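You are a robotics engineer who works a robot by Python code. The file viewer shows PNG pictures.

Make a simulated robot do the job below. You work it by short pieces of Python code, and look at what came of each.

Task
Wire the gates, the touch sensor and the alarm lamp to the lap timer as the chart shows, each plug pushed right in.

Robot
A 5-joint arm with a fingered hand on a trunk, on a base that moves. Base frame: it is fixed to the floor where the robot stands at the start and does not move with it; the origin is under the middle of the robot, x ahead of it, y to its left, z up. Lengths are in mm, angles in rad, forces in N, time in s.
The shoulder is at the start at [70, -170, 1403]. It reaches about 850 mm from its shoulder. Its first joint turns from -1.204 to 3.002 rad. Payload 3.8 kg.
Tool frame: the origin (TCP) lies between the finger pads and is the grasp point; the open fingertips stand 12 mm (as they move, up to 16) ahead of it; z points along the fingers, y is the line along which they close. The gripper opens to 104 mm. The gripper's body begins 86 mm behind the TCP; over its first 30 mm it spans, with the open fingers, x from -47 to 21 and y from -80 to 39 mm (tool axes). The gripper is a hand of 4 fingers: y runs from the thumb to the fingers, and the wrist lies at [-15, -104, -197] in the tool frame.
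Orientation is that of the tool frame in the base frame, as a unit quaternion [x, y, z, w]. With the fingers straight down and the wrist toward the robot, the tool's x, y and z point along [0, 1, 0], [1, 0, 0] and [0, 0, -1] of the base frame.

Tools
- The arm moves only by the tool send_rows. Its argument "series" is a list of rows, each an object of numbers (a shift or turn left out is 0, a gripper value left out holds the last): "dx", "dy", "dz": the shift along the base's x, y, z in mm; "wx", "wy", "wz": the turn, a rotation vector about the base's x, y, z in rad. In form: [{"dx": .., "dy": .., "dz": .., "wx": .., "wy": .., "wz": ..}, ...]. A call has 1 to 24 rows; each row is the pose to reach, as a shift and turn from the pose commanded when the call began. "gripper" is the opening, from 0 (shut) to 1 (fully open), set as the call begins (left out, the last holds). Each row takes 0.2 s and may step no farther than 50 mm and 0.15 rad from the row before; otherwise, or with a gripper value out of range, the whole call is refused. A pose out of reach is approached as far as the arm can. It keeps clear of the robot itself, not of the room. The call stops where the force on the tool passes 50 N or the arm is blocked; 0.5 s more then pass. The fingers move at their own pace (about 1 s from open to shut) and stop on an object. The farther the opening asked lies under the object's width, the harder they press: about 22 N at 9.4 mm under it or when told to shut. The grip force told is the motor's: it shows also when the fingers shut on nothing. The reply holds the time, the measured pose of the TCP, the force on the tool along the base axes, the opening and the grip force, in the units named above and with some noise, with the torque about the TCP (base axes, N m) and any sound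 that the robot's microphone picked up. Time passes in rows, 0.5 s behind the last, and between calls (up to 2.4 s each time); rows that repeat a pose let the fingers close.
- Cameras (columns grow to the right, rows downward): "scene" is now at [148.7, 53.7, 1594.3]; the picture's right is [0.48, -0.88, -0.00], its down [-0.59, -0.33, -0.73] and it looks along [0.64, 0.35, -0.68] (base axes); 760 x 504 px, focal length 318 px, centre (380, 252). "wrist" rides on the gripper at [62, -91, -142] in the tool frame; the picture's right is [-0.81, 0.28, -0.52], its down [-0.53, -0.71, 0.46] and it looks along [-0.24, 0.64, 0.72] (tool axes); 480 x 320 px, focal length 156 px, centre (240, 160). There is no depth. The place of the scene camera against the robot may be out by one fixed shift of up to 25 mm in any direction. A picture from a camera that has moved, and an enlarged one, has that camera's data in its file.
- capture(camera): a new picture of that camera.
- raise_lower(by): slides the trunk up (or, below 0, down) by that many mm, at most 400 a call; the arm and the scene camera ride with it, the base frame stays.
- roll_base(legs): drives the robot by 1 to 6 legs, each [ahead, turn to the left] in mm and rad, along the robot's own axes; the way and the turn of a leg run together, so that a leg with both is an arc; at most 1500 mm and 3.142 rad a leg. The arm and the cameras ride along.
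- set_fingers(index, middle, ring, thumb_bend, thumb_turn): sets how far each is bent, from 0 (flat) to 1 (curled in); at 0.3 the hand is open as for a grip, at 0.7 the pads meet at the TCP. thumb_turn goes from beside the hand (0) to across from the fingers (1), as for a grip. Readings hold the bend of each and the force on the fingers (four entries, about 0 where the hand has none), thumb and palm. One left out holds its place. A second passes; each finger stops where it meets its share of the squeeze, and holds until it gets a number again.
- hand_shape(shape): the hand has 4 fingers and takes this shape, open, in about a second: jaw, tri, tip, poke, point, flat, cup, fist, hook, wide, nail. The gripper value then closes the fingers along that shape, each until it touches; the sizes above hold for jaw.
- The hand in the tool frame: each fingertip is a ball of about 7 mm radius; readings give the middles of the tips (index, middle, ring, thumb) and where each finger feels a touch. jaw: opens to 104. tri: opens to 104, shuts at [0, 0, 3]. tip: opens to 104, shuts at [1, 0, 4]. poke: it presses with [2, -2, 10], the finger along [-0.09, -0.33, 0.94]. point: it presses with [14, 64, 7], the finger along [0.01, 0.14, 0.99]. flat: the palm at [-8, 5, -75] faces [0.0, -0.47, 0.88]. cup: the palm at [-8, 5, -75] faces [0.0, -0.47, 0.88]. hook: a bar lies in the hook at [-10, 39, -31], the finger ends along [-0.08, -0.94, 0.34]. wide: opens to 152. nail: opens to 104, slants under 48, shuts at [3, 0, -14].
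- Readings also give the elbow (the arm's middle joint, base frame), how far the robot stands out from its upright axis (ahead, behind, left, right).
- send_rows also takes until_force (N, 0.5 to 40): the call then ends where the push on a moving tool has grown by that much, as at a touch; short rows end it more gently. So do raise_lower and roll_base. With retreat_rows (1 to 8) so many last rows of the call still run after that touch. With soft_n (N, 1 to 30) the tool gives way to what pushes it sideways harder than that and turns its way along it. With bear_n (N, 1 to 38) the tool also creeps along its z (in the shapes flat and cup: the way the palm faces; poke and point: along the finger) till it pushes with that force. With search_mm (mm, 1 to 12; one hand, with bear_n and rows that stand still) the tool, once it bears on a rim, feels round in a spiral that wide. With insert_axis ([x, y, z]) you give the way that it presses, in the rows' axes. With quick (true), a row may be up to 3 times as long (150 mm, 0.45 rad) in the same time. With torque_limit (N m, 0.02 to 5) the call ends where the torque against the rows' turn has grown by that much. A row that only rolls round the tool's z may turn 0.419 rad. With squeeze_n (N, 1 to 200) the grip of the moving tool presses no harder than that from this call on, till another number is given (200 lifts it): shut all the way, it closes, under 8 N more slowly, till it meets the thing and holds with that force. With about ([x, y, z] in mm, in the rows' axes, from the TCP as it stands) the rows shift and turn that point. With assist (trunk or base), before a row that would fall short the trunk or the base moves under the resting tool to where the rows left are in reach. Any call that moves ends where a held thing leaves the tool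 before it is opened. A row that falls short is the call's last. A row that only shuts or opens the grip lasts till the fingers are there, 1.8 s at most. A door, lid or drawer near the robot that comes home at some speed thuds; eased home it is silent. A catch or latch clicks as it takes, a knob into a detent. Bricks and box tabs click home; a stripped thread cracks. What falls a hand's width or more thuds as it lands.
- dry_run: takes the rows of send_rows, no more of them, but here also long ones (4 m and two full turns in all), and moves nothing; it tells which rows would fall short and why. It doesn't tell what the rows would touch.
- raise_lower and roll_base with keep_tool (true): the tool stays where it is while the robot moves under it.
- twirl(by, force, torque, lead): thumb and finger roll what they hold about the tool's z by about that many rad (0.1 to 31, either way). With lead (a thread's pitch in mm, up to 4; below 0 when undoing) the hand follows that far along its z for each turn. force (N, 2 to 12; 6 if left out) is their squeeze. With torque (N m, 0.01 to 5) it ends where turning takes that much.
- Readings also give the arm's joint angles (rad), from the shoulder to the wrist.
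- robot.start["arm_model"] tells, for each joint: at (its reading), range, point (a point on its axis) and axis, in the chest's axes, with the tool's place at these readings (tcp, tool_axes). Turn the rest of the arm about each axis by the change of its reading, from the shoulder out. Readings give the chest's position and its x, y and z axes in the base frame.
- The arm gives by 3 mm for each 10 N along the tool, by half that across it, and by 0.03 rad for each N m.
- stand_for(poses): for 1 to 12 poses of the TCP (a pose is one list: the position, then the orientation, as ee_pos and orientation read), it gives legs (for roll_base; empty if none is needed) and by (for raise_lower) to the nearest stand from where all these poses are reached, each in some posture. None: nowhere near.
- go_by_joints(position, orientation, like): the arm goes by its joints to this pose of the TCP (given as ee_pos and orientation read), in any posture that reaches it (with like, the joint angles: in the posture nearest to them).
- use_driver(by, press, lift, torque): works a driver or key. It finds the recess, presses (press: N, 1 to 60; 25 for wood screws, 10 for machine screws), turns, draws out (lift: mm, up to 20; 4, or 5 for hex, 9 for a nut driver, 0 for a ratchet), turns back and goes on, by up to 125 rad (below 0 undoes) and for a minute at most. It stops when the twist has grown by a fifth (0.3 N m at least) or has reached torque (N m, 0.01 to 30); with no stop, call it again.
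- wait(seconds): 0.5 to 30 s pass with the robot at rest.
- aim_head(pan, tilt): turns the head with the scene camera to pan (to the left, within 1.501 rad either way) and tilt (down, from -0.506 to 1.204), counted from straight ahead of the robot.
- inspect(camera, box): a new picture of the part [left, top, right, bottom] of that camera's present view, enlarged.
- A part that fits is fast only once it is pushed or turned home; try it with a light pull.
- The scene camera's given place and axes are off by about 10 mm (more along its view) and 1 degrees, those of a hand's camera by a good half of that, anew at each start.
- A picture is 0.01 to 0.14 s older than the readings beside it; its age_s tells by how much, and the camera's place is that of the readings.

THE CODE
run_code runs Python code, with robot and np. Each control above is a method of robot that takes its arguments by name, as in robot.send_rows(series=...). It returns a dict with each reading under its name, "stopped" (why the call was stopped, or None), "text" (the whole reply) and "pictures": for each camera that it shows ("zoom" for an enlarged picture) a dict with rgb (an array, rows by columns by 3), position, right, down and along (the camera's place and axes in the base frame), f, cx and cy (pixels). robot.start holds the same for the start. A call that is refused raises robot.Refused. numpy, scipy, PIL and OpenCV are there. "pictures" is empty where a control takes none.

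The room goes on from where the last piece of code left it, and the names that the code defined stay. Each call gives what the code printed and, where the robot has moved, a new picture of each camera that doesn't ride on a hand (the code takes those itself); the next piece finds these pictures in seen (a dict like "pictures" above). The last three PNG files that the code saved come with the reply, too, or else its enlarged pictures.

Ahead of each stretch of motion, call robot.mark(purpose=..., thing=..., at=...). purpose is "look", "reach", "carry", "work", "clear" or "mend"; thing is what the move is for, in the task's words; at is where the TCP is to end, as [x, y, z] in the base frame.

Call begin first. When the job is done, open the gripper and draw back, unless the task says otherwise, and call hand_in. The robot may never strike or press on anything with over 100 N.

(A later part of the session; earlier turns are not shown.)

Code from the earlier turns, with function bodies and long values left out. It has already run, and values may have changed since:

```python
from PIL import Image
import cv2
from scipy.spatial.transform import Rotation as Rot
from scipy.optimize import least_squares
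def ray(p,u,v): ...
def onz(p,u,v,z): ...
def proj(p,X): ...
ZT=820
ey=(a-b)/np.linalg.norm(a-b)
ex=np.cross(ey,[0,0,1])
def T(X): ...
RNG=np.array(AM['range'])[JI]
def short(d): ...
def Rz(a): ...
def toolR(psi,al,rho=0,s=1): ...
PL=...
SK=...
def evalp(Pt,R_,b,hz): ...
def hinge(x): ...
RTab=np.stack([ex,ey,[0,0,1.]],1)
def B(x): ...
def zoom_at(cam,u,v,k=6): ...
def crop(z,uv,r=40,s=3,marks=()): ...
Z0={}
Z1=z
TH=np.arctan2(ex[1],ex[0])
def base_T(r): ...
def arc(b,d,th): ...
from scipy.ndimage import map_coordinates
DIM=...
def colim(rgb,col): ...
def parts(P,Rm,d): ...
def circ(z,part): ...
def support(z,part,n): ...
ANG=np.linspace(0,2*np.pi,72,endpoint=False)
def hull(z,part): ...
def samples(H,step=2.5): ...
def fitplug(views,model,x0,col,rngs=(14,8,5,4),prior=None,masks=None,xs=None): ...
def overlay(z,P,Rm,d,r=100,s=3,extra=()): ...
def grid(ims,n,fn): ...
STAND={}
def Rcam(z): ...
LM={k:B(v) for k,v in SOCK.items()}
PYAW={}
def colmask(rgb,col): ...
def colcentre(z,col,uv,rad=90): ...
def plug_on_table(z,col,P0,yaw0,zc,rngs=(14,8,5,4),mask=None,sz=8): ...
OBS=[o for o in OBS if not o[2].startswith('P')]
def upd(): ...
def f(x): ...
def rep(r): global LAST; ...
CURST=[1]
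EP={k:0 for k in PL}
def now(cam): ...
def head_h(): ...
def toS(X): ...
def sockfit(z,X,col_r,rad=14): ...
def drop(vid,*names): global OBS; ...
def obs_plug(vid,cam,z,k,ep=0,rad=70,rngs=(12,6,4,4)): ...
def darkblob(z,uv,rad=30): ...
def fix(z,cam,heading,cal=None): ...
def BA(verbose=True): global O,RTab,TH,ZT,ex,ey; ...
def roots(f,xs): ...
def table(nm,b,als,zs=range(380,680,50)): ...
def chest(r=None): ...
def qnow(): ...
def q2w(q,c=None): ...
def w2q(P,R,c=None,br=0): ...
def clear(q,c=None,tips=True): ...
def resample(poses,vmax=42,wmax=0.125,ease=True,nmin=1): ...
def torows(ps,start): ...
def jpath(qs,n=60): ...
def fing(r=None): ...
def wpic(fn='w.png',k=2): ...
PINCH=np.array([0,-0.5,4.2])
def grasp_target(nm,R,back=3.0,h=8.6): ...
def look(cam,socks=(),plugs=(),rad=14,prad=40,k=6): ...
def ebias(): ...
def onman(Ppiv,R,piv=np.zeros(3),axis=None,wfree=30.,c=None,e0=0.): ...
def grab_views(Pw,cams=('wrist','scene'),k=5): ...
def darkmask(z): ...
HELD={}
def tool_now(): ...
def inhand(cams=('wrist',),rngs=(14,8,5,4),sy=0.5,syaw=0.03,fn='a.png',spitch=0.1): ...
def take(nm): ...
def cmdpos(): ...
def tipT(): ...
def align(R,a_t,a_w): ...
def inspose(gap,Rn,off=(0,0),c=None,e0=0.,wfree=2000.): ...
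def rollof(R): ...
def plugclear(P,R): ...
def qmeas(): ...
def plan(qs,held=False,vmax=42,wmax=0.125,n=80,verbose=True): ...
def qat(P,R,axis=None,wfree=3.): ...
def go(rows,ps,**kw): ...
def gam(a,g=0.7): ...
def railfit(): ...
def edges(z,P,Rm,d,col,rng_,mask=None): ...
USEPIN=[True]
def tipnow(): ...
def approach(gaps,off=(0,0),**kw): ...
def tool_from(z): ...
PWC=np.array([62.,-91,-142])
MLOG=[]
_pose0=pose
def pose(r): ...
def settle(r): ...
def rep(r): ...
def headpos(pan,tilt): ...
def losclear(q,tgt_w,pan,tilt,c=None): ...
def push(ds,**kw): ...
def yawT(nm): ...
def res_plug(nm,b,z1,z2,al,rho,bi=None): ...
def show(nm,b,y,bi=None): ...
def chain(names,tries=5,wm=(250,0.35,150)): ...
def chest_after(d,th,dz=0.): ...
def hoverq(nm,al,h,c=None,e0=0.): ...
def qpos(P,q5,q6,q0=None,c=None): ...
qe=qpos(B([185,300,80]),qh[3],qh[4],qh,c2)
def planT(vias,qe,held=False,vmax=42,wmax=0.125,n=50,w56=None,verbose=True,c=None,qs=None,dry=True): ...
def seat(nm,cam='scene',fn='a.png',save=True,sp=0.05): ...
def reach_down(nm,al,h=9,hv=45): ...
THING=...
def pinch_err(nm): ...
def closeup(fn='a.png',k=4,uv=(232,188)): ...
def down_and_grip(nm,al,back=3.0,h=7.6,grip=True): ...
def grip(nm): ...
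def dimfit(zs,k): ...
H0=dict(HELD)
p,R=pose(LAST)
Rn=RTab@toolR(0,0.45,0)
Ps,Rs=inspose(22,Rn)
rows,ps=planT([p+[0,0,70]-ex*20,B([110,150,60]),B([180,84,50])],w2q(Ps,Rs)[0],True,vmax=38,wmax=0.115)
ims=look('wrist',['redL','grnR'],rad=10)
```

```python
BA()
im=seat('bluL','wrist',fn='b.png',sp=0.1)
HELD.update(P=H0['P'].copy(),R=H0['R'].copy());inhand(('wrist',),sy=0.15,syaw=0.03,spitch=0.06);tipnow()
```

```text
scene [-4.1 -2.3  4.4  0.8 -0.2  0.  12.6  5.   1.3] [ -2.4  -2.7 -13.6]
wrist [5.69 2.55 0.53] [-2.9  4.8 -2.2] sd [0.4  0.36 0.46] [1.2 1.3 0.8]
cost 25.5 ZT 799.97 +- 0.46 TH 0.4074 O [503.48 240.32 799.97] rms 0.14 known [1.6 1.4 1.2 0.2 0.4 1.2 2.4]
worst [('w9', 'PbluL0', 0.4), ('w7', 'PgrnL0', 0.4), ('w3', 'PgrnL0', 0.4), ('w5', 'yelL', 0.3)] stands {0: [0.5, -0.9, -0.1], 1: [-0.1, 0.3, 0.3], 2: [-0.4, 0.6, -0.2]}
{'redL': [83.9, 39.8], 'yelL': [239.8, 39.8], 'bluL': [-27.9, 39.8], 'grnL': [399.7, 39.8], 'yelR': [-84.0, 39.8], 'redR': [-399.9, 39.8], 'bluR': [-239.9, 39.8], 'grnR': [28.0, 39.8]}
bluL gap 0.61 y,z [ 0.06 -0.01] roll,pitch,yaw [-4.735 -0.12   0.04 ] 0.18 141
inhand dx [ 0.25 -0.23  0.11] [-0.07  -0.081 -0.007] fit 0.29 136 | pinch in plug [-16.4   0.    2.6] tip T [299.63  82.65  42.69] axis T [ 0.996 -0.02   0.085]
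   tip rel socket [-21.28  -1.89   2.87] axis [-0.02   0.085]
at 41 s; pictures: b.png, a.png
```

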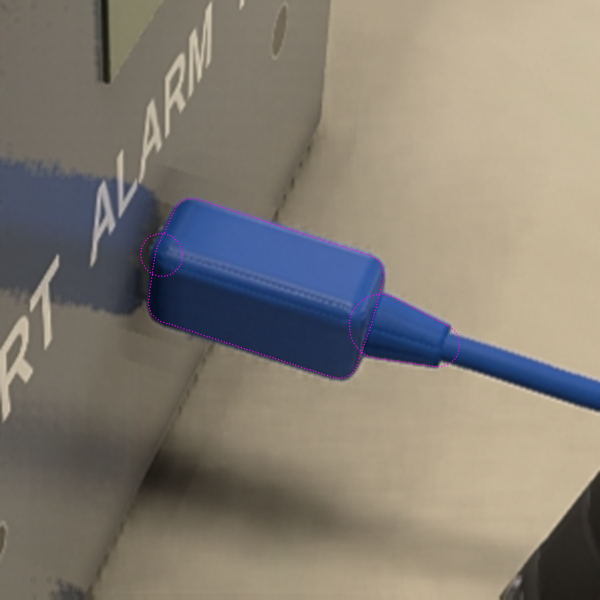

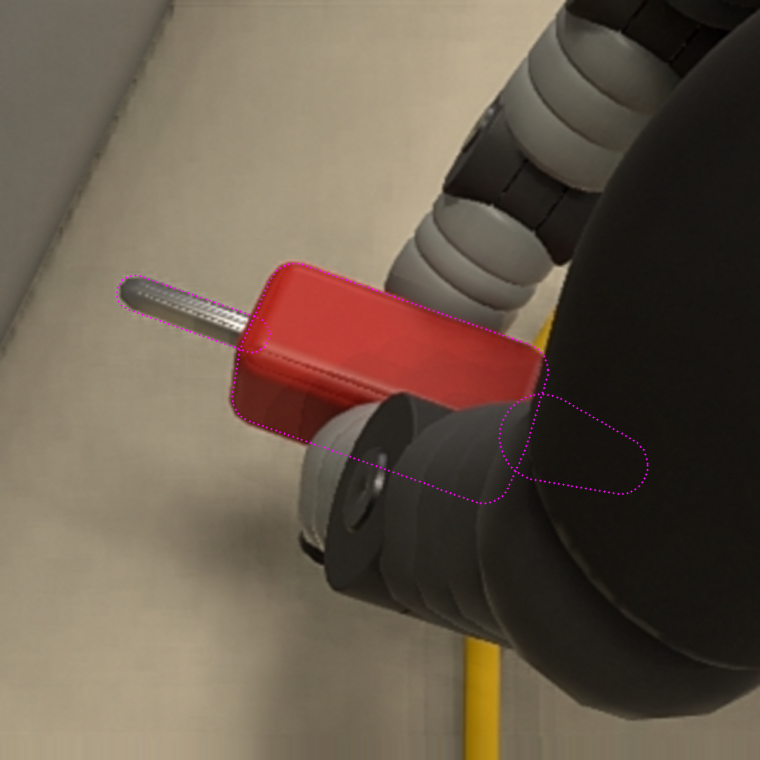

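```python
inhand(('wrist',),rngs=(5,4),sy=0.3,syaw=0.02,spitch=0.02);tipnow()
robot.mark(purpose='work',thing='red lead, left plug into the timer FINISH socket',at=inspose(-14.2,pose(LAST)[1])[0].tolist())
def approach(gaps,off=(0,0),**kw):
    p,R=pose(LAST);e0=ebias();ps=[];Rn=R
    for g in gaps: P,Rn=inspose(g,Rn,off,e0=e0);ps.append((P,Rn))
    if Rot.from_matrix(ps[0][1]@R.T).magnitude()>0.12: ps=resample([(p,R),ps[0]],40,0.1,False)+ps[1:]
    r=go(torows(ps,(p,R)),ps,**kw);fing();return tipnow()
approach([13,6,3.5])
ims=look('wrist',['redL'],rad=10);grid(ims,1,'b.png')
inhand(('wrist',),rngs=(6,4,4),sy=0.3,syaw=0.02,spitch=0.02);tipnow()
```

```text
inhand dx [0.   0.22 0.21] [ 0.092  0.015 -0.016] fit 0.17 136 | pinch in plug [-16.4   0.    2.4] tip T [299.65  82.43  42.41] axis T [ 0.997 -0.035  0.068]
   tip rel socket [-21.26  -2.12   2.59] axis [-0.035  0.068]
t 42.1 stop None | T [284.9  84.7  42.3] F [0.4 0.4 0.2] w 13.3 gf 9.7 q [ 0.173  0.672  1.285 -1.812  2.559] base [-393.286    7.533    1.11 ] hz 517.4
    ['touch: [[1.2, 7.5, 3.0], -, -, [0.8, -6.4, 2.5]]', "joints allow a turn about the tool's z of: [0.0, 0.0]"]
   err T [ 0.36  0.44 -1.7 ] [-0.002  0.002  0.005]
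   tips [[1.5, 11.8, 3.7], [-8.8, -2.3, -59.3], [-24.8, -3.8, -66.5], [1.2, -11.6, 1.4]] bend [0.66, 1.0, 1.0, 0.66, 1.0] ff [8.3, 0.0, 0.0, 0.0, 8.2, 0.0]
   tip rel socket [-3.15  0.6  -1.78] axis [ 0.005 -0.002]
w15 redL off px [1.8 7.1] [9.0, 21.0, 94.0, 115.0] 
inhand dx [ 0.07  0.03 -0.  ] [ 0.011  0.005 -0.005] fit 0.14 137 | pinch in plug [-16.5  -0.    2.4] tip T [317.83  85.04  37.87] axis T [ 1.     0.001 -0.008]
   tip rel socket [-3.08  0.5  -1.95] axis [ 0.001 -0.008]
at 42 s; pictures: scene, b.png, a.png
```

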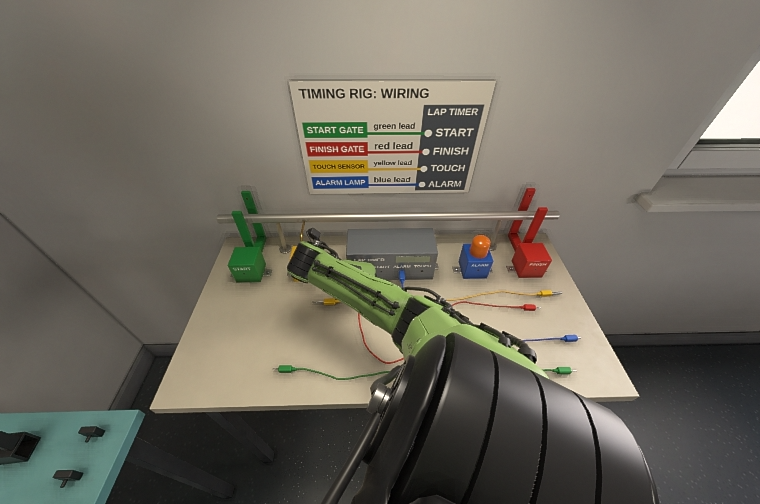

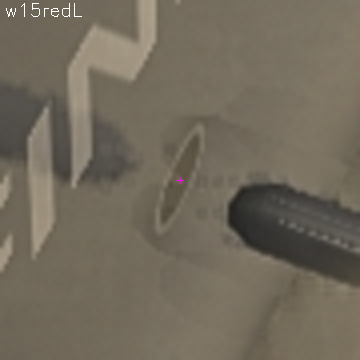

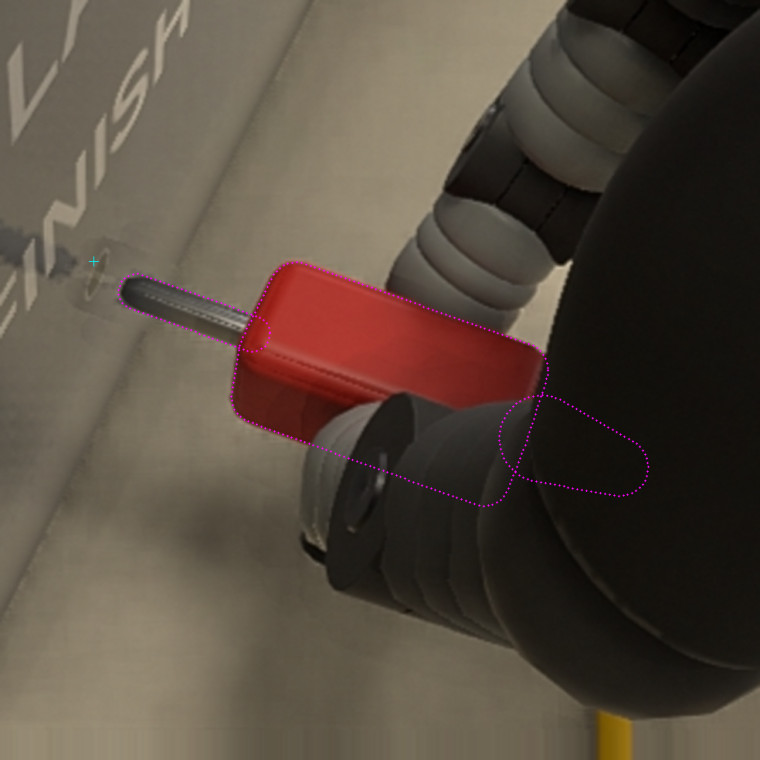

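```python
print('camera',T(pose(LAST)[0]),'ee',T(_pose0(LAST)[0]),'cmd',T(cmdpos()),'fk',T(q2w(qnow())[0]))
for i in range(3):
    z,_=now('wrist');print(z['position'],z['along'],z['age_s'])
print(np.array(MLOG).round(3))
for o in OBS:
    if o[1]=='wrist':
        z=fix(o[3],'wrist',0);oo,d=ray(z,*o[4]);X=LM[o[2]];e=(X-oo)-((X-oo)@d)*d;print(o[0],o[2],(RTab.T@e).round(1),end=' | ')
```

```text
camera [284.923  84.74   42.299] ee [283.377  84.944  43.326] cmd [283.629  84.877  43.076] fk [285.046  85.372  43.593]
[698.5 512.3 999.1] [ 0.304 -0.551 -0.777] 0.024
[698.5 512.3 999.1] [ 0.304 -0.551 -0.777] 0.024
[698.5 512.3 999.1] [ 0.304 -0.551 -0.777] 0.024
[[  61.282  -91.16  -142.264   -0.002    0.001    0.003]
 [  63.017  -90.528 -140.47     0.003    0.       0.001]
 [  63.156  -90.375 -140.558   -0.001    0.002    0.004]
 [  62.586  -91.17  -140.494    0.001    0.       0.003]
 [  64.256  -89.673 -142.214    0.001    0.002    0.001]
 [  62.909  -89.036 -141.607   -0.002   -0.002    0.003]
 [  61.583  -89.335 -142.771    0.003    0.002    0.003]
 [  63.161  -89.179 -141.454    0.001   -0.003    0.003]
 [  62.874  -88.254 -143.049    0.003   -0.       0.002]
 [  63.489  -90.064 -141.774    0.001    0.       0.001]
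 [  60.518  -90.655 -142.649   -0.001   -0.002    0.002]
 [  62.517  -90.834 -140.983    0.       0.002    0.   ]
 [  63.04   -90.746 -140.471   -0.001    0.001    0.003]]
w0 redR [-0.1  1.8  0.3] | w0 PyelR0 [-0.1  1.7  0.2] | w0 PredR0 [-0.2  1.7  0.3] | w0 PbluR0 [0.  1.4 0.3] | w0 PgrnR0 [-0.   1.4  0.4] | w3 PredL0 [0.3 0.  0.1] | w3 PyelL0 [ 0.3 -0.2  0. ] | w3 PbluL0 [-0.3 -0.1  0. ] | w3 PgrnL0 [-0.1  0.2  0.1] | w5 yelL [ 0.4 -0.2  0.1] | w5 grnR [ 0.2 -0.6  0.2] | w5 bluL [ 0.1 -0.7  0.3] | w7 grnL [ 0.5 -0.6 -0.3] | w7 yelL [ 0.1 -0.8 -0.4] | w7 redL [-0.2 -0.8 -0.3] | w7 PredL0 [ 0.3 -0.5 -0.3] | w7 PyelL0 [-0.1 -0.7 -0.3] | w7 PbluL0 [-0.1 -0.5 -0. ] | w7 PgrnL0 [-0.1 -0.8 -0.5] | w8 yelL [ 0.1 -0.3 -0.2] | w8 PredL0 [ 0.3 -0.4 -0.3] | w8 PyelL0 [ 0.  -0.3 -0.1] | w9 PbluL0 [ 0.4 -0.   0.2] | w12 grnL [ 0.1 -0.6 -0.2] | w12 PredL0 [-0.1 -0.6 -0.2] | w13 grnL [ 0.1 -0.7 -0.4] | w13 PredL0 [-0.1 -0.8 -0.1] | w14 redL [ 0.1 -0.4  0.3] | w14 grnR [ 0.1 -0.4  0.4] | w15 redL [ 0.8 -1.4  1. ] |
at 42 s; pictures: scene
```

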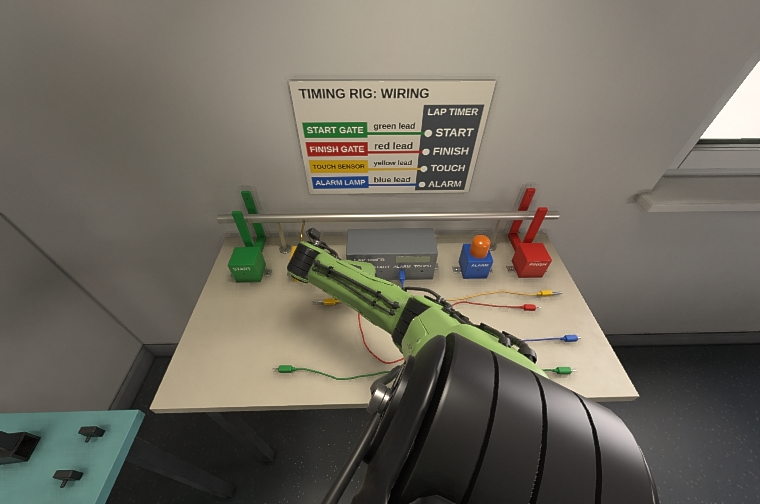

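```python
WOFF=np.zeros(3)
def settle(r):
    global WOFF
    z,_=now('wrist');pc,Rt=tool_from(z);p,R=_pose0(r);MLOG.append(np.r_[Rt.T@(np.array(z['position'])-p),Rot.from_matrix(Rt.T@R).as_rotvec()])
    pe=p+Rt@(np.array(MLOG)[:,:3].mean(0)-PWC);pf=0.6*pc+0.4*pe;r['_cam']=pc;r['_true']=(pf,Rt);WOFF=pf-pc
def grab_views(Pw,cams=('wrist','scene'),k=5):
    vs=[]
    for cam in cams:
        full,r=now(cam);ff=fix(full,cam,head_h());z=fix(zoom_at(cam,*proj(ff,Pw),k if cam=='wrist' else 6),cam,head_h())
        if cam=='wrist': z['position']=z['position']+WOFF
        vs.append(z)
    return vs
def ringfit(z,X,nm):
    """centre of the socket's ring, by matching the projected ring and hole"""
    rp=DIM[nm[:3]]['rp'];g=cv2.GaussianBlur(z['rgb'].astype(np.float32).min(2),(0,0),0.6);g2=cv2.GaussianBlur(z['rgb'].astype(np.float32).max(2),(0,0),0.6);u0=proj(z,X)
    def ring(r): return proj(z,X+r*(np.outer(np.cos(ANG),ey)+np.outer(np.sin(ANG),[0,0,1])))-u0
    ri,ro=ring(rp*0.75),ring(rp+0.85);best=None
    def sc(d):
        a=u0+d+ro-.5;b_=u0+d+ri-.5;return np.mean(np.minimum(map_coordinates(g,[a[:,1],a[:,0]],order=1,mode='nearest')-map_coordinates(g2,[b_[:,1],b_[:,0]],order=1,mode='nearest'),70))
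    for st,rg in ((1,14),(0.25,1.5)):
        c=np.zeros(2) if best is None else best[1];best=max(((sc(c+[i,j]),c+[i,j]) for i in np.arange(-rg,rg+.01,st) for j in np.arange(-rg,rg+.01,st)),key=lambda a:a[0])
    return u0+best[1],best[0]
def tie(nm=None,fn='b.png'):
    """shift the hand's pose so that the socket lies where the wrist picture shows it"""
    global WOFF
    nm=HELD['sock'] if nm is None else nm;X=toS(LM[nm]);z=grab_views(X,('wrist',),6)[0];c,s=ringfit(z,X,nm);o,d=ray(z,*c);e=(X-o)-((X-o)@d)*d
    print('   tie',nm,'score',round(s,1),'shift T',(RTab.T@e).round(2));Image.fromarray(crop(z,c,60,4,marks=[c])).save(fn)
    if s>3 and np.linalg.norm(e)<2.6: LAST['_true']=(LAST['_true'][0]+e,LAST['_true'][1]);WOFF=WOFF+e
    else: print('   not used')
drop('w15');settle(LAST);tie();t=tipnow()
```

```text
tie redL score 1.2 shift T [-3.44  0.72 -1.36]
   not used
   tip rel socket [-3.37  0.24 -1.63] axis [ 0.001 -0.008]
at 42 s; pictures: b.png
```

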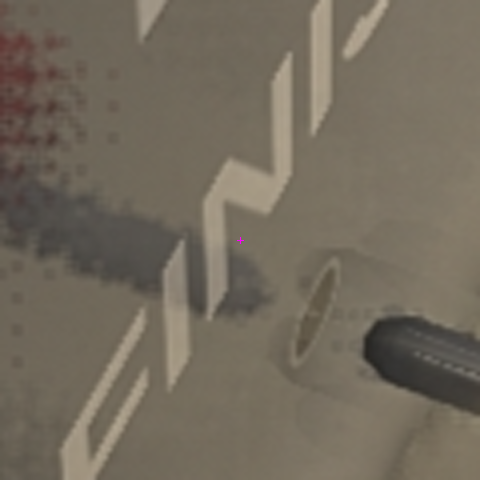

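```python
def tie(nm=None,fn='b.png',rad=10):
    global WOFF
    nm=HELD['sock'] if nm is None else nm;X=toS(LM[nm]);z=grab_views(X,('wrist',),6)[0];c,info=darkblob(z,proj(z,X),rad);o,d=ray(z,*c);e=(X-o)-((X-o)@d)*d
    ok=max(info[:2])<12*DIM[nm[:3]]['rp']+12 and info[3]-info[2]>12 and np.linalg.norm(e)<2.6
    print('   tie',nm,np.round(info),'shift T',(RTab.T@e).round(2),'' if ok else 'NOT USED');Image.fromarray(crop(z,c if ok else proj(z,X),60,4,marks=[c])).save(fn)
    if ok: LAST['_true']=(LAST['_true'][0]+e,LAST['_true'][1]);WOFF=WOFF+e
    return ok
ok=tie();t=tipnow()
if ok:
    t=approach([2,0.5,-1,-2.5,-4,-6,-8],until_force=5);closeup()
```

```text
tie redL [ 13.  17.  96. 120.] shift T [-2.5  -1.06 -0.1 ] NOT USED
   tip rel socket [-3.37  0.24 -1.63] axis [ 0.001 -0.008]
at 42 s; pictures: b.png
```

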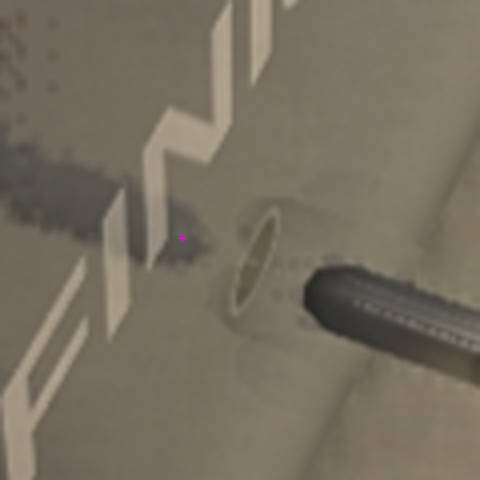

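```python
def ringfit(z,X,nm,rg0=13):
    rp=DIM[nm[:3]]['rp'];g=cv2.GaussianBlur(z['rgb'].astype(np.float32).min(2),(0,0),0.5);u0=proj(z,X)
    def ring(r): return proj(z,X+r*(np.outer(np.cos(ANG),ey)+np.outer(np.sin(ANG),[0,0,1])))-u0
    ri,rm,ro=ring(rp*0.7),ring(rp+0.62),ring(rp+1.7);best=None
    def S_(a): return map_coordinates(g,[a[:,1]-.5,a[:,0]-.5],order=1,mode='nearest')
    def sc(d):
        m=S_(u0+d+rm);return np.mean(np.clip(np.minimum(m-S_(u0+d+ri),m-S_(u0+d+ro)+3),-10,40))
    for st,rg in ((1,rg0),(0.25,1.5)):
        c=np.zeros(2) if best is None else best[1];best=max(((sc(c+[i,j]),c+[i,j]) for i in np.arange(-rg,rg+.01,st) for j in np.arange(-rg,rg+.01,st)),key=lambda a:a[0])
    return u0+best[1],best[0]
def tie(nm=None,fn='b.png'):
    global WOFF
    nm=HELD['sock'] if nm is None else nm;X=toS(LM[nm]);z=grab_views(X,('wrist',),6)[0];c,s=ringfit(z,X,nm);o,d=ray(z,*c);e=(X-o)-((X-o)@d)*d
    ok=s>6 and np.linalg.norm(e)<2.6
    print('   tie',nm,'score',round(s,1),'shift T',(RTab.T@e).round(2),'' if ok else 'NOT USED');Image.fromarray(crop(z,c if ok else proj(z,X),60,4,marks=[c])).save(fn)
    if ok: LAST['_true']=(LAST['_true'][0]+e,LAST['_true'][1]);WOFF=WOFF+e
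    return ok
ok=tie();t=tipnow()
```

```text
tie redL score 7.1 shift T [ 1.03 -0.54  0.55] 
   tip rel socket [-2.34 -0.3  -1.08] axis [ 0.001 -0.008]
at 42 s; pictures: b.png
```

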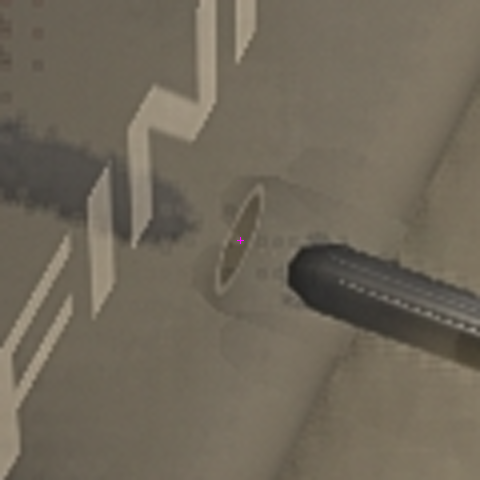

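```python
t=approach([1.3,0,-1.5,-3,-5,-7,-9,-11],off=(0,-0.3),until_force=5);closeup()
```

```text
t 44.5 stop stopped in row 8: the force on the tool changed by as much as was asked; the commanded pose now lies on the row's line, as far along as the tool got | T [296.5  85.4  44.5] F [1.8 0.3 0.6] w 10.9 gf 21.9 q [ 0.195  0.679  1.244 -1.778  2.55 ] base [-393.286    7.533    1.11 ] hz 517.4
    ['touch: [[0.7, 8.8, 3.5], -, -, [-0.2, -6.1, 1.8]]', "joints allow a turn about the tool's z of: [0.0, 0.0]", "stopped in row 8: the force on the tool changed by as much as was asked; the commanded pose now lies on the row's line, as far along as the tool got"]
   err T [-2.44  1.17  0.8 ] [ 0.002 -0.004  0.002]
   tips [[0.8, 11.4, 3.7], [-8.8, -2.3, -59.3], [-24.8, -3.8, -66.5], [-0.1, -10.1, 2.5]] bend [0.66, 1.0, 1.0, 0.67, 1.0] ff [18.8, 0.0, 0.0, 0.0, 19.6, 0.0]
   tip rel socket [8.58 1.24 0.63] axis [0.002 0.004]
at 44 s; pictures: scene, a.png
```

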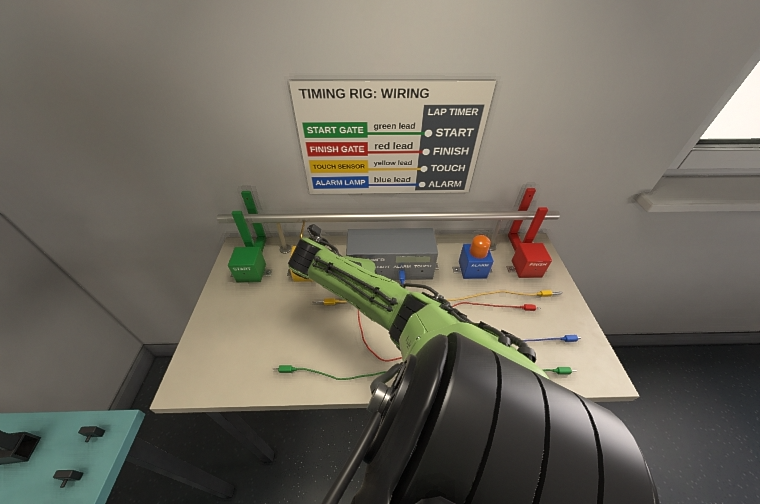

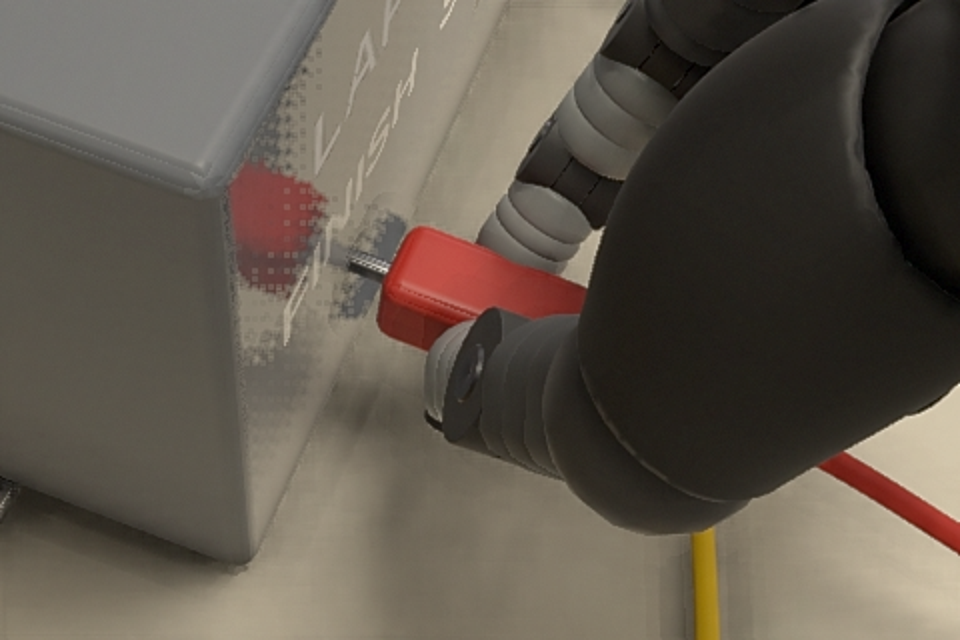

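```python
t=push([2,4,6,8,10,12,13.5,14.5],until_force=18);closeup()
```

```text
t 46.4 stop None | T [304.6  84.6  45.1] F [-12.6  -0.2   1.1] w 11.1 gf 22.5 q [ 0.225  0.682  1.189 -1.749  2.534] base [-397.132    8.213    1.11 ] hz 518.5
    ['touch: [[1.4, 8.5, 3.6], -, -, [-1.3, -4.7, 2.1]]', "joints allow a turn about the tool's z of: [0.0, 0.0]", 'heard: snap']
   tips [[1.0, 11.6, 3.4], [-8.8, -2.3, -59.3], [-24.8, -3.8, -66.5], [-0.9, -10.8, 1.8]] bend [0.66, 1.0, 1.0, 0.67, 1.0] ff [19.3, 0.1, 0.0, 0.1, 20.2, 0.0]
   tip rel socket [16.65  0.26  1.09] axis [-0.004 -0.001]
at 46 s; pictures: scene, a.png
```

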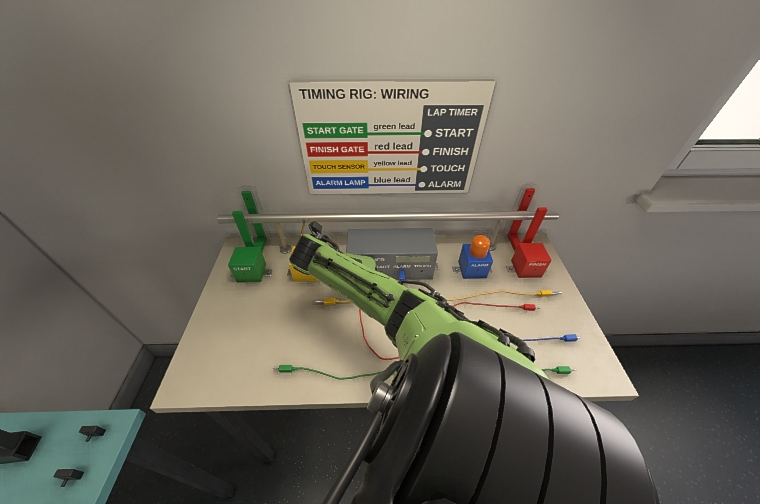

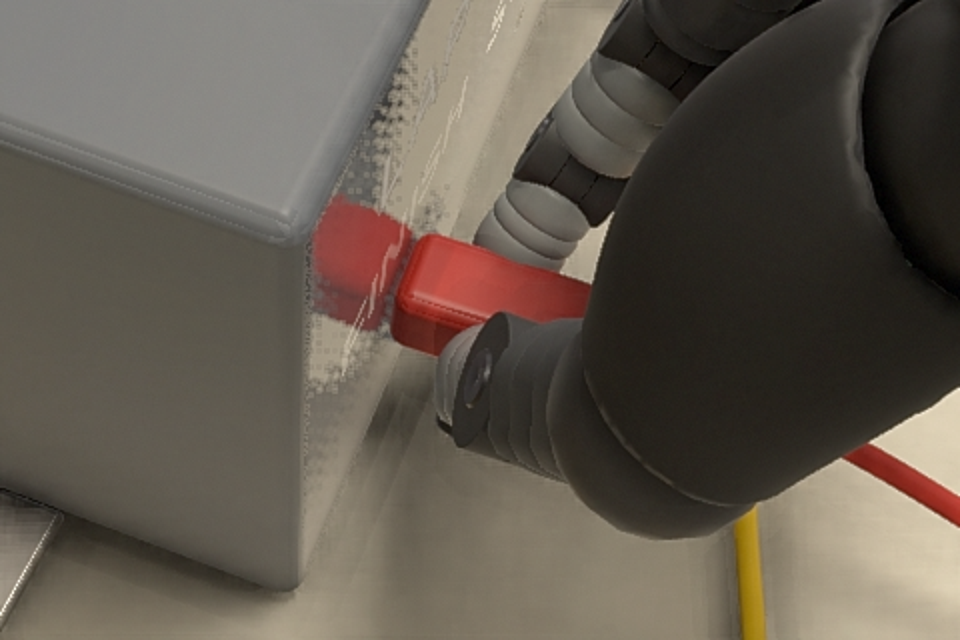

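```python
def pull(d):
    t=push([-d*0.45,-d*0.85,-d,-d,-d]);print('   mean force T',(RTab.T@np.array(LAST['mean force'])).round(1))
pull(10.5);closeup()
x=chain(['yelL','grnL'])
```

```text
t 47.4 stop None | T [301.4  85.   42.9] F [ 2.5  2.  -0.4] w 11.1 gf 22.2 q [ 0.202  0.682  1.229 -1.763  2.55 ] base [-394.688    8.574    1.11 ] hz 519.0
    ['mean force: [1.13, 2.33, 0.19]', 'touch: [[1.5, 7.4, 2.8], -, -, [2.5, -6.2, 2.5]]', "joints allow a turn about the tool's z of: [0.0, 0.0]"]
   tips [[2.4, 12.1, 5.1], [-8.8, -2.3, -59.3], [-24.8, -3.8, -66.5], [3.2, -11.8, 1.4]] bend [0.67, 1.0, 1.0, 0.66, 1.0] ff [17.8, 0.0, 0.0, 0.0, 19.5, 0.0]
   tip rel socket [13.47  0.8  -0.89] axis [-0.001  0.007]
   mean force T [2.  1.7 0.2]
['yelL', 'grnL'] cost 3.39 [np.float64(3.4), np.float64(365.6), np.float64(367.8), np.float64(365.7), np.float64(2913.4)]
  leg [19.47  0.13]   yelL base [-387.19   26.53    1.24] [514.34 500.78   0.45   0.16] qp [-0.66  1.07  1.58 -0.54  2.22] -0.0 qi [ 0.33  0.63  1.18 -1.8   2.7 ] 0.0 [ 0.4  3.  -1.2] vis -30.0
  leg [-27.44   0.11]   grnL base [-394.62    0.13    1.35] [407.3  399.22   0.44   0.42] qp [-0.62  1.01  2.31 -1.41  2.27] 0.0 qi [ 0.75  0.62  0.93 -1.77  2.71] 0.0 [ 1.   3.3 -0.2] vis -49.0
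at 47 s; pictures: scene, a.png
```

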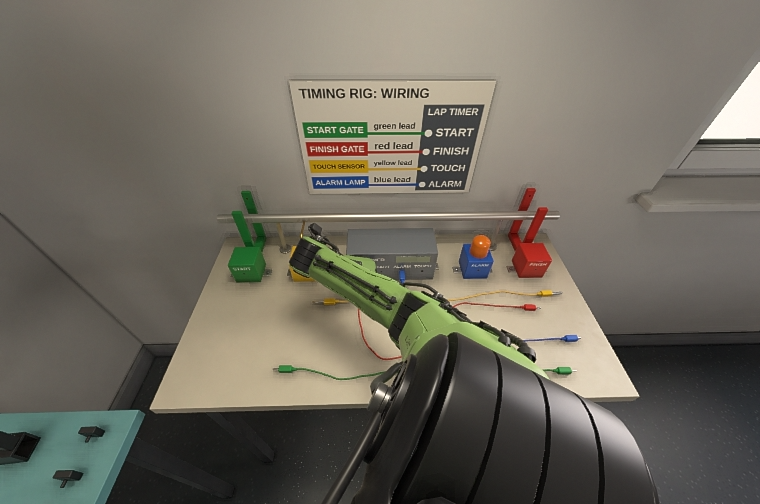

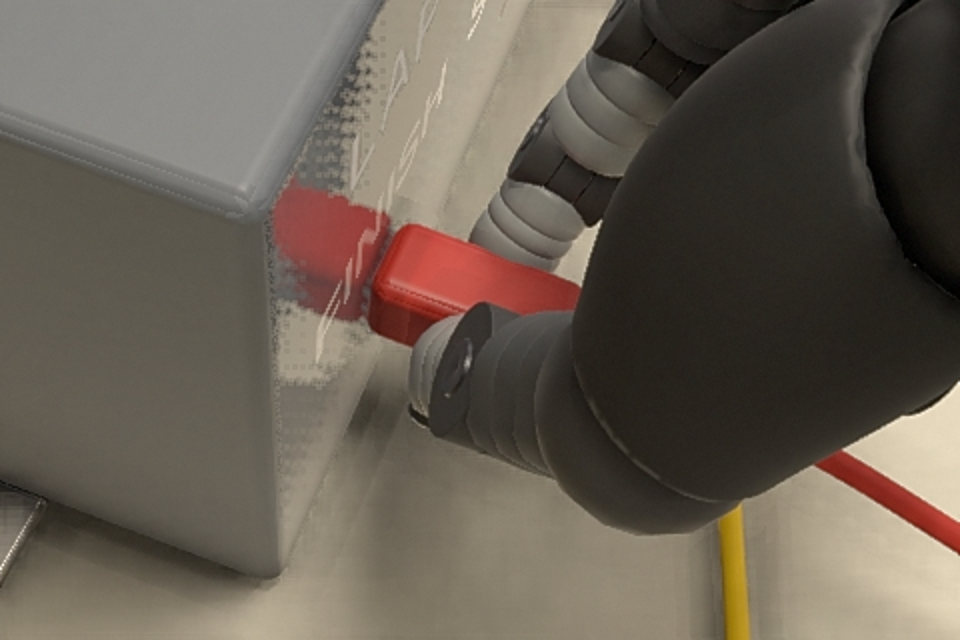

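```python
def newep(nm,guess=None,yaw=None,cam='scene',rad=70,rngs=(14,8,5,4)):
    """the plug may have moved: start a new landmark for it"""
    old=f'P{nm}{EP[nm]}';EP[nm]+=1;k=f'P{nm}{EP[nm]}';LM[k]=LM[old].copy() if guess is None else np.array([guess[0],guess[1],ZT+6.6]);PYAW[k]=PYAW[old] if yaw is None else yaw
    return meas(nm,cam,rad,rngs)
def meas(nm,cam='scene',rad=50,rngs=(10,6,4,4),keepyaw=False):
    k=f'P{nm}{EP[nm]}';z=grab_views(LM[k],(cam,),6)[0];col=nm[:3];c=colcentre(z,col,proj(z,LM[k]),rad)
    P,yaw,m,n,mod=plug_on_table(z,col,onz(z,*c,ZT+6.6),PYAW[k],ZT+6.6,rngs,darkmask(z),sz=3);s=STAND.get(CURST[0],np.zeros(3));P=P-(toS(P)-P)
    print(nm,cam,'T',T(P).round(1),'moved',(RTab.T@(P-LM[k])).round(1),'yaw',round(yaw-TH,3),'fit',round(m,2),n);LM[k]=P
    if not keepyaw: PYAW[k]=yaw
    t=T(P);PL[nm]=(t[0],t[1],PL[nm][2]);rr=int(max(60,40*z['f']/np.linalg.norm(P-z['position'])));return cv2.resize(overlay(z,*mod,r=rr,s=3),(500,500),interpolation=cv2.INTER_AREA)
def upd():
    for k in PL: t=T(LM[f'P{k}{EP[k]}']);PL[k]=(t[0],t[1],PL[k][2]);t=T(LM[k]);SK[k]=(t[0],t[1])
grid([newep('yelL'),meas('yelL','wrist')],2,'a.png')
LEG=(19.5,0.13);c2=chest_after(*LEG);qh,Ph,Rh=hoverq('yelL',0.45,70,c2);p,R=pose(LAST)
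qe=qpos(B([205,160,80]),qh[3],qh[4],qh,c2)
rows,ps=planT([p+[0,0,50]-ex*22,B([225,85,95])],qe)
```

```text
yelL scene T [248.3 166.7   6.6] moved [-0.3 -0.2  0. ] yaw 1.582 fit 0.4 127
yelL wrist T [248.9 167.1   6.6] moved [0.6 0.4 0. ] yaw 1.589 fit 0.55 430
hover turn [nan nan nan]
Traceback (most recent call last):
  File "code68", line 15, in <module>
    qe=qpos(B([205,160,80]),qh[3],qh[4],qh,c2)
  File "code49", line 3, in qpos
    s=least_squares(lambda x:q2w(np.r_[x,q5,q6],c)[0]-P,q0[:3]);return np.r_[s.x,q5,q6]
ValueError: Initial guess is outside of provided bounds
at 47 s; pictures: a.png
```

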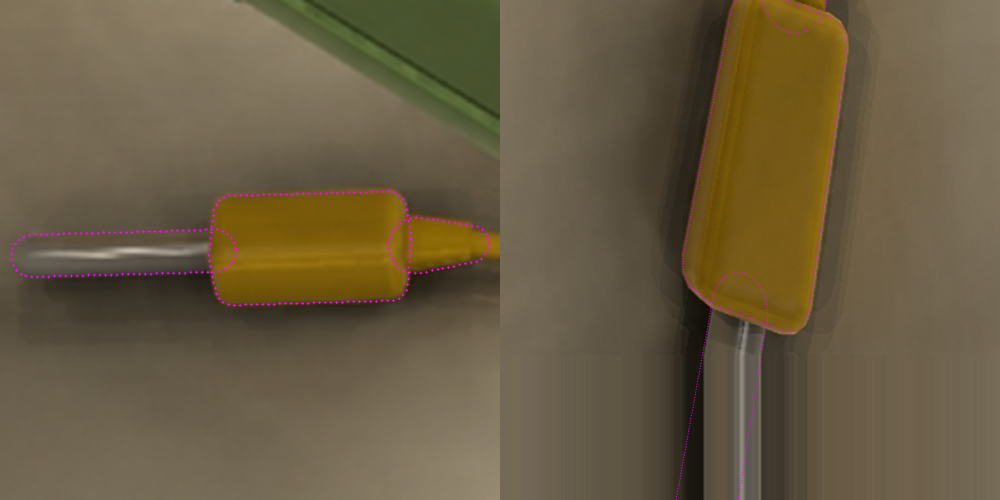

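```python
b,hz=base_T(LAST);print(b,hz)
for leg in [(0,0),(0,0.06),(19.5,0.13),(60,0.0),(60,0.1),(-40,0.15),(-80,0.25)]:
    bb=arc(b,*leg);out=[]
    for al in (0.3,0.38,0.45,0.52):
        f=lambda z:evalp((PL['yelL'][0],PL['yelL'][1]-5,12),toolR(yawT('yelL'),al,0,1),bb,z)
        out.append((al,[(round(z),float(f(z)[0][1].round(2))) for z in roots(lambda z:f(z)[1],np.arange(300,690,10.))]))
    f=lambda rho:evalp((SK['yelL'][0]-40,SK['yelL'][1],43),toolR(0,0.4,rho,1),bb,hz)
    print(leg,out,'ins',[(round(r,2),f(r)[0].round(2).tolist()) for r in roots(lambda r:f(r)[1],np.arange(-.9,.9,.05))])
```

```text
[-394.688    8.574    1.11 ] 519.0257626332202
(0, 0) [(0.3, []), (0.38, []), (0.45, []), (0.52, [])] ins [(0.36, [0.44, 0.5, 1.11, -1.64, 2.64])]
(0, 0.06) [(0.3, []), (0.38, []), (0.45, []), (0.52, [(445, 1.33)])] ins [(0.28, [0.42, 0.55, 1.08, -1.68, 2.65])]
(19.5, 0.13) [(0.3, []), (0.38, [(476, 1.36)]), (0.45, [(540, 0.97), (602, 0.77), (675, 0.6)]), (0.52, [(677, 0.59)])] ins [(0.15, [0.35, 0.61, 1.11, -1.77, 2.67])]
(60, 0.0) [(0.3, []), (0.38, [(453, 1.45)]), (0.45, [(478, 1.19)]), (0.52, [(552, 0.85)])] ins [(0.25, [0.28, 0.54, 1.32, -1.79, 2.66])]
(60, 0.1) [(0.3, [(486, 1.36), (632, 0.71)]), (0.38, []), (0.45, []), (0.52, [])] ins [(0.1, [0.25, 0.61, 1.25, -1.85, 2.67])]
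(-40, 0.15) [(0.3, []), (0.38, []), (0.45, []), (0.52, [(448, 1.36)])] ins [(0.26, [0.52, 0.59, 0.88, -1.61, 2.66])]
(-80, 0.25) [(0.3, []), (0.38, []), (0.45, []), (0.52, [(455, 1.36)])] ins [(0.25, [0.62, 0.65, 0.63, -1.5, 2.66])]
at 47 s; pictures: none, as the robot has not moved
```

```python
QLO=RNG[:,0]+0.12;QHI=RNG[:,1]-0.12;QLO[2]=0.35
def ikn(Pp,R,q0,piv=np.zeros(3),axis=None,wfree=0.5,c=None,damp=0.):
    def f(q):
        P,Rq=q2w(q,c);w=Rot.from_matrix(Rq@R.T).as_rotvec()
        if axis is not None: w=w-(1-wfree)*axis*(w@axis)
        return np.r_[(P+Rq@piv-Pp)*1.0,w*10,hinge(QLO-q)*60,hinge(q-QHI)*60,damp*(q-q0)]
    return least_squares(f,q0).x
def hoverq(nm,al,h,c=None,e0=0.,q0=None,shift=np.zeros(3)):
    Rg=RTab@toolR(yawT(nm),al,0,PL[nm][2]);Pt=grasp_target(nm,Rg)
    if q0 is None:
        q0=w2q(Pt,Rg,c)[0]
        if np.isnan(q0).any(): q0=qnow()
    q=ikn(Pt+Rg@PINCH+[0,0,h]+shift,Rg,q0,PINCH,Rg[:,1],0.5,c);P,R=q2w(q,c);print('hover turn',(RTab.T@Rot.from_matrix(R@Rg.T).as_rotvec()).round(3),q.round(2));return q,P,R
def qmeas(): p,R=pose(LAST);return ikn(p,R,qnow())
def planS(vias,qe,held=False,vmax=42,wmax=0.125,n=40,verbose=True,c=None,qs=None,dry=True,uw=(0,0,1,1)):
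    qs=qmeas() if qs is None else qs;(P0,R0_),(P1,R1)=q2w(qs,c),q2w(qe,c);Pb=jpath([P0]+list(vias)+[P1],n);w=Rot.from_matrix(R1@R0_.T).as_rotvec();U=jpath([[u] for u in uw],n)[:,0];Q=[qs]
    for P,u in zip(Pb[1:],U[1:]): Q.append(ikn(P,Rot.from_rotvec(u*w).as_matrix()@R0_,Q[-1],c=c))
    P_=[q2w(q,c) for q in Q];ps=resample(P_,vmax,wmax);cl=[clear(q,c) for q in Q]
    if verbose:
        for i in list(range(0,n,n//8))+[n-1]:
            P,R=P_[i];print('  ',T(P).round(0),cl[i],plugclear(P,R) if held else '',Q[i].round(2),'z',(RTab.T@R[:,2]).round(2),'y',(RTab.T@R[:,1]).round(2))
    print('end mismatch',abs(Q[-1]-qe).max().round(3),'path err',max(np.linalg.norm(a[0]-b_) for a,b_ in zip(P_,Pb)).round(2),'max dq',abs(np.diff(Q,axis=0)).max().round(2),'min clear',min(cl[3:]))
    rows=torows(ps,pose(LAST))
    if dry: print(len(rows),'rows:',short(robot.dry_run(series=rows[:24])))
    return rows,ps
qe,Ph,Rh=hoverq('yelL',0.45,65,c2,shift=-ex*45);print(T(Ph),T(q2w(qe)[0]),clear(qe),clear(qe,c2))
rows,ps=planS([p+[0,0,50]-ex*22,B([235,80,95])],qe)
```

```text
hover turn [-0.153 -0.057 -0.052] [-1.03  1.54  1.97 -0.97  2.74]
[204.069 163.578  77.592] [209.066  67.719  77.206] (63.5, 9, 11) (63.9, 9, 11)
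   [301.  85.  43.] (8.7, 9, 0)  [ 0.21  0.68  1.21 -1.75  2.55] z [ 0.39  0.04 -0.92] y [ 0.02 -1.   -0.04]
   [292.  85.  60.] (17.4, 5, 0)  [ 0.15  0.7   1.34 -1.81  2.52] z [ 0.4   0.04 -0.92] y [ 0.08 -1.   -0.01]
   [281.  84.  72.] (25.0, 4, 0)  [ 0.04  0.74  1.51 -1.8   2.45] z [ 0.4   0.07 -0.92] y [ 0.24 -0.97  0.02]
   [268.  83.  81.] (30.8, 4, 0)  [-0.11  0.79  1.67 -1.73  2.36] z [ 0.38  0.12 -0.92] y [ 0.45 -0.89  0.07]
   [255.  81.  86.] (37.9, 4, 0)  [-0.28  0.88  1.81 -1.6   2.3 ] z [ 0.36  0.17 -0.92] y [ 0.66 -0.74  0.12]
   [242.  78.  87.] (46.4, 4, 0)  [-0.48  1.01  1.91 -1.4   2.31] z [ 0.32  0.24 -0.92] y [ 0.83 -0.54  0.15]
   [229.  75.  86.] (54.9, 4, 0)  [-0.74  1.22  1.95 -1.15  2.46] z [ 0.23  0.31 -0.92] y [ 0.94 -0.33  0.13]
   [218.  71.  82.] (63.5, 4, 0)  [-1.03  1.56  1.96 -0.98  2.79] z [ 0.12  0.3  -0.95] y [ 0.98 -0.19  0.07]
   [209.  68.  77.] (63.5, 9, 11)  [-1.03  1.54  1.97 -0.97  2.74] z [ 0.1   0.28 -0.95] y [ 0.99 -0.16  0.06]
end mismatch 0.0 path err 0.03 max dq 0.25 min clear (13.9, 5, 0)
14 rows: every row is in reach
at 47 s; pictures: scene
```

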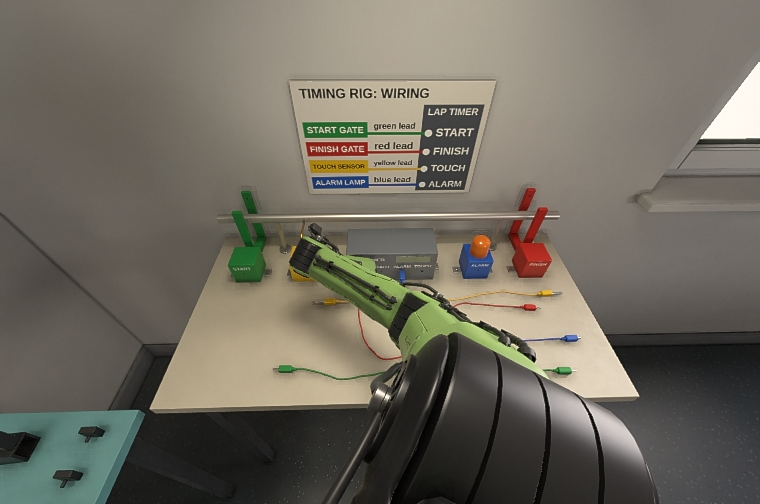

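```python
qe=qpos(B([245,75,88]),-1.45,2.27,np.array([-0.35,0.9,1.8,-1.45,2.27]))
print(qe,T(q2w(qe,c2)[0]),[clear(qe,chest_after(LEG[0]*u,LEG[1]*u)) for u in (0,.3,.6,1)])
rows,ps=planS([p+[0,0,45]-ex*20],qe,verbose=False)
def release(nm,rows,ps,g=0.32):
    robot.mark(purpose='clear',thing=THING[nm],at=ps[-1][0].tolist());hold=dict(dx=float(ex[0]*1.0),dy=float(ex[1]*1.0));return go([hold,hold]+rows,ps,gripper=g)
r=release('redL',rows,ps)
robot.mark(purpose='reach',thing=THING['yelL'],at=q2w(qe,c2)[0].tolist())
r=rep(robot.roll_base(legs=[list(LEG)]));CURST[0]=3;STAND[3]=STAND[2].copy()
wpic()
ims=look('scene',['grnL','yelL','yelR','bluR','redR'],['grnL'])+look('wrist',['grnL','yelL']);grid(ims,4,'b.png');BA()
grid([seat('redL',save=False,sp=0.1),meas('yelL','wrist')[:,:,:].repeat(1,0) if False else cv2.resize(meas('yelL','wrist'),(600,600))],2,'a.png')
```

```text
[-0.449  0.985  1.896 -1.45   2.27 ] [238.749 175.453  88.409] [(44.2, 4, 0), (44.1, 4, 0), (45.3, 4, 0), (61.2, 4, 0)]
end mismatch 0.0 path err 0.0 max dq 0.02 min clear (11.8, 5, 0)
10 rows: every row is in reach
t 51.0 stop None | T [243.1  75.3  89.5] F [0.3 0.4 0.7] w 34.1 gf 0.1 q [-0.45   0.986  1.915 -1.471  2.265] base [-394.834    7.984    1.11 ] hz 518.3
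    ["joints allow a turn about the tool's z of: [0.0, 0.0]"]
   err T [-1.92  0.27  1.51] [-0.005  0.001  0.004]
t 52.4 stop None | T [236.8 176.9  89.6] F [-0.1 -0.6 -0.7] w 34.1 gf 0.1 q [-0.447  0.981  1.911 -1.471  2.262] base [-386.791   26.622    1.242] hz 518.5
s16 grnL off px [0.2 0.7] [9.0, 5.0, 37.0, 85.0] 
s16 yelL off px [0.3 0.7] [16.0, 10.0, 41.0, 158.0] 
s16 yelR off px [58.3 45.1] [760.0, 437.0, 171.0, 172.0] REJECTED
s16 bluR off px [30.7 44.5] [760.0, 504.0, 151.0, 167.0] REJECTED
s16 redR off px [0.6 0.7] [11.0, 5.0, 49.0, 140.0] 
s16 PgrnL0 [ 67.  250.6   6.5] yaw 1.533 0.2 120
w17 grnL off px [6.3 0.6] [33.0, 15.0, 45.0, 95.0] 
w17 yelL off px [2.9 0.7] [31.0, 20.0, 38.0, 159.0] 
scene [-4.1 -2.1  4.6  0.7 -0.1  0.  12.7  5.1  1.7] [ -2.6  -2.3 -13.4]
wrist [5.79 2.47 0.46] [-3.3  4.6 -2. ] sd [0.37 0.35 0.45] [1.  1.3 0.7]
cost 26.4 ZT 800.01 +- 0.46 TH 0.4071 O [503.41 240.3  800.01] rms 0.13 known [1.5 1.4 1.2 0.1 0.4 1.2 2.4]
worst [('w7', 'PgrnL0', 0.5), ('w9', 'PbluL0', 0.4), ('w3', 'PgrnL0', 0.4), ('w5', 'yelL', 0.3)] stands {0: [0.7, -0.9, -0.1], 1: [-0.1, 0.3, 0.4], 2: [-0.3, 0.6, -0.1], 3: [-0.3, -0.1, -0.2]}
{'redL': [83.9, 39.7], 'yelL': [239.8, 39.7], 'bluL': [-27.9, 39.7], 'grnL': [399.7, 39.7], 'yelR': [-84.0, 39.7], 'redR': [-399.9, 39.7], 'bluR': [-239.9, 39.7], 'grnR': [28.0, 39.7]}
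redL gap 0.06 y,z [0.02 0.  ] roll,pitch,yaw [-0.019 -0.001 -0.012] 0.14 23
yelL wrist T [237.4 173.7   6.6] moved [-11.5   6.5   0. ] yaw 1.85 fit 0.27 6
at 52 s; pictures: scene, w.png, b.png, a.png
```

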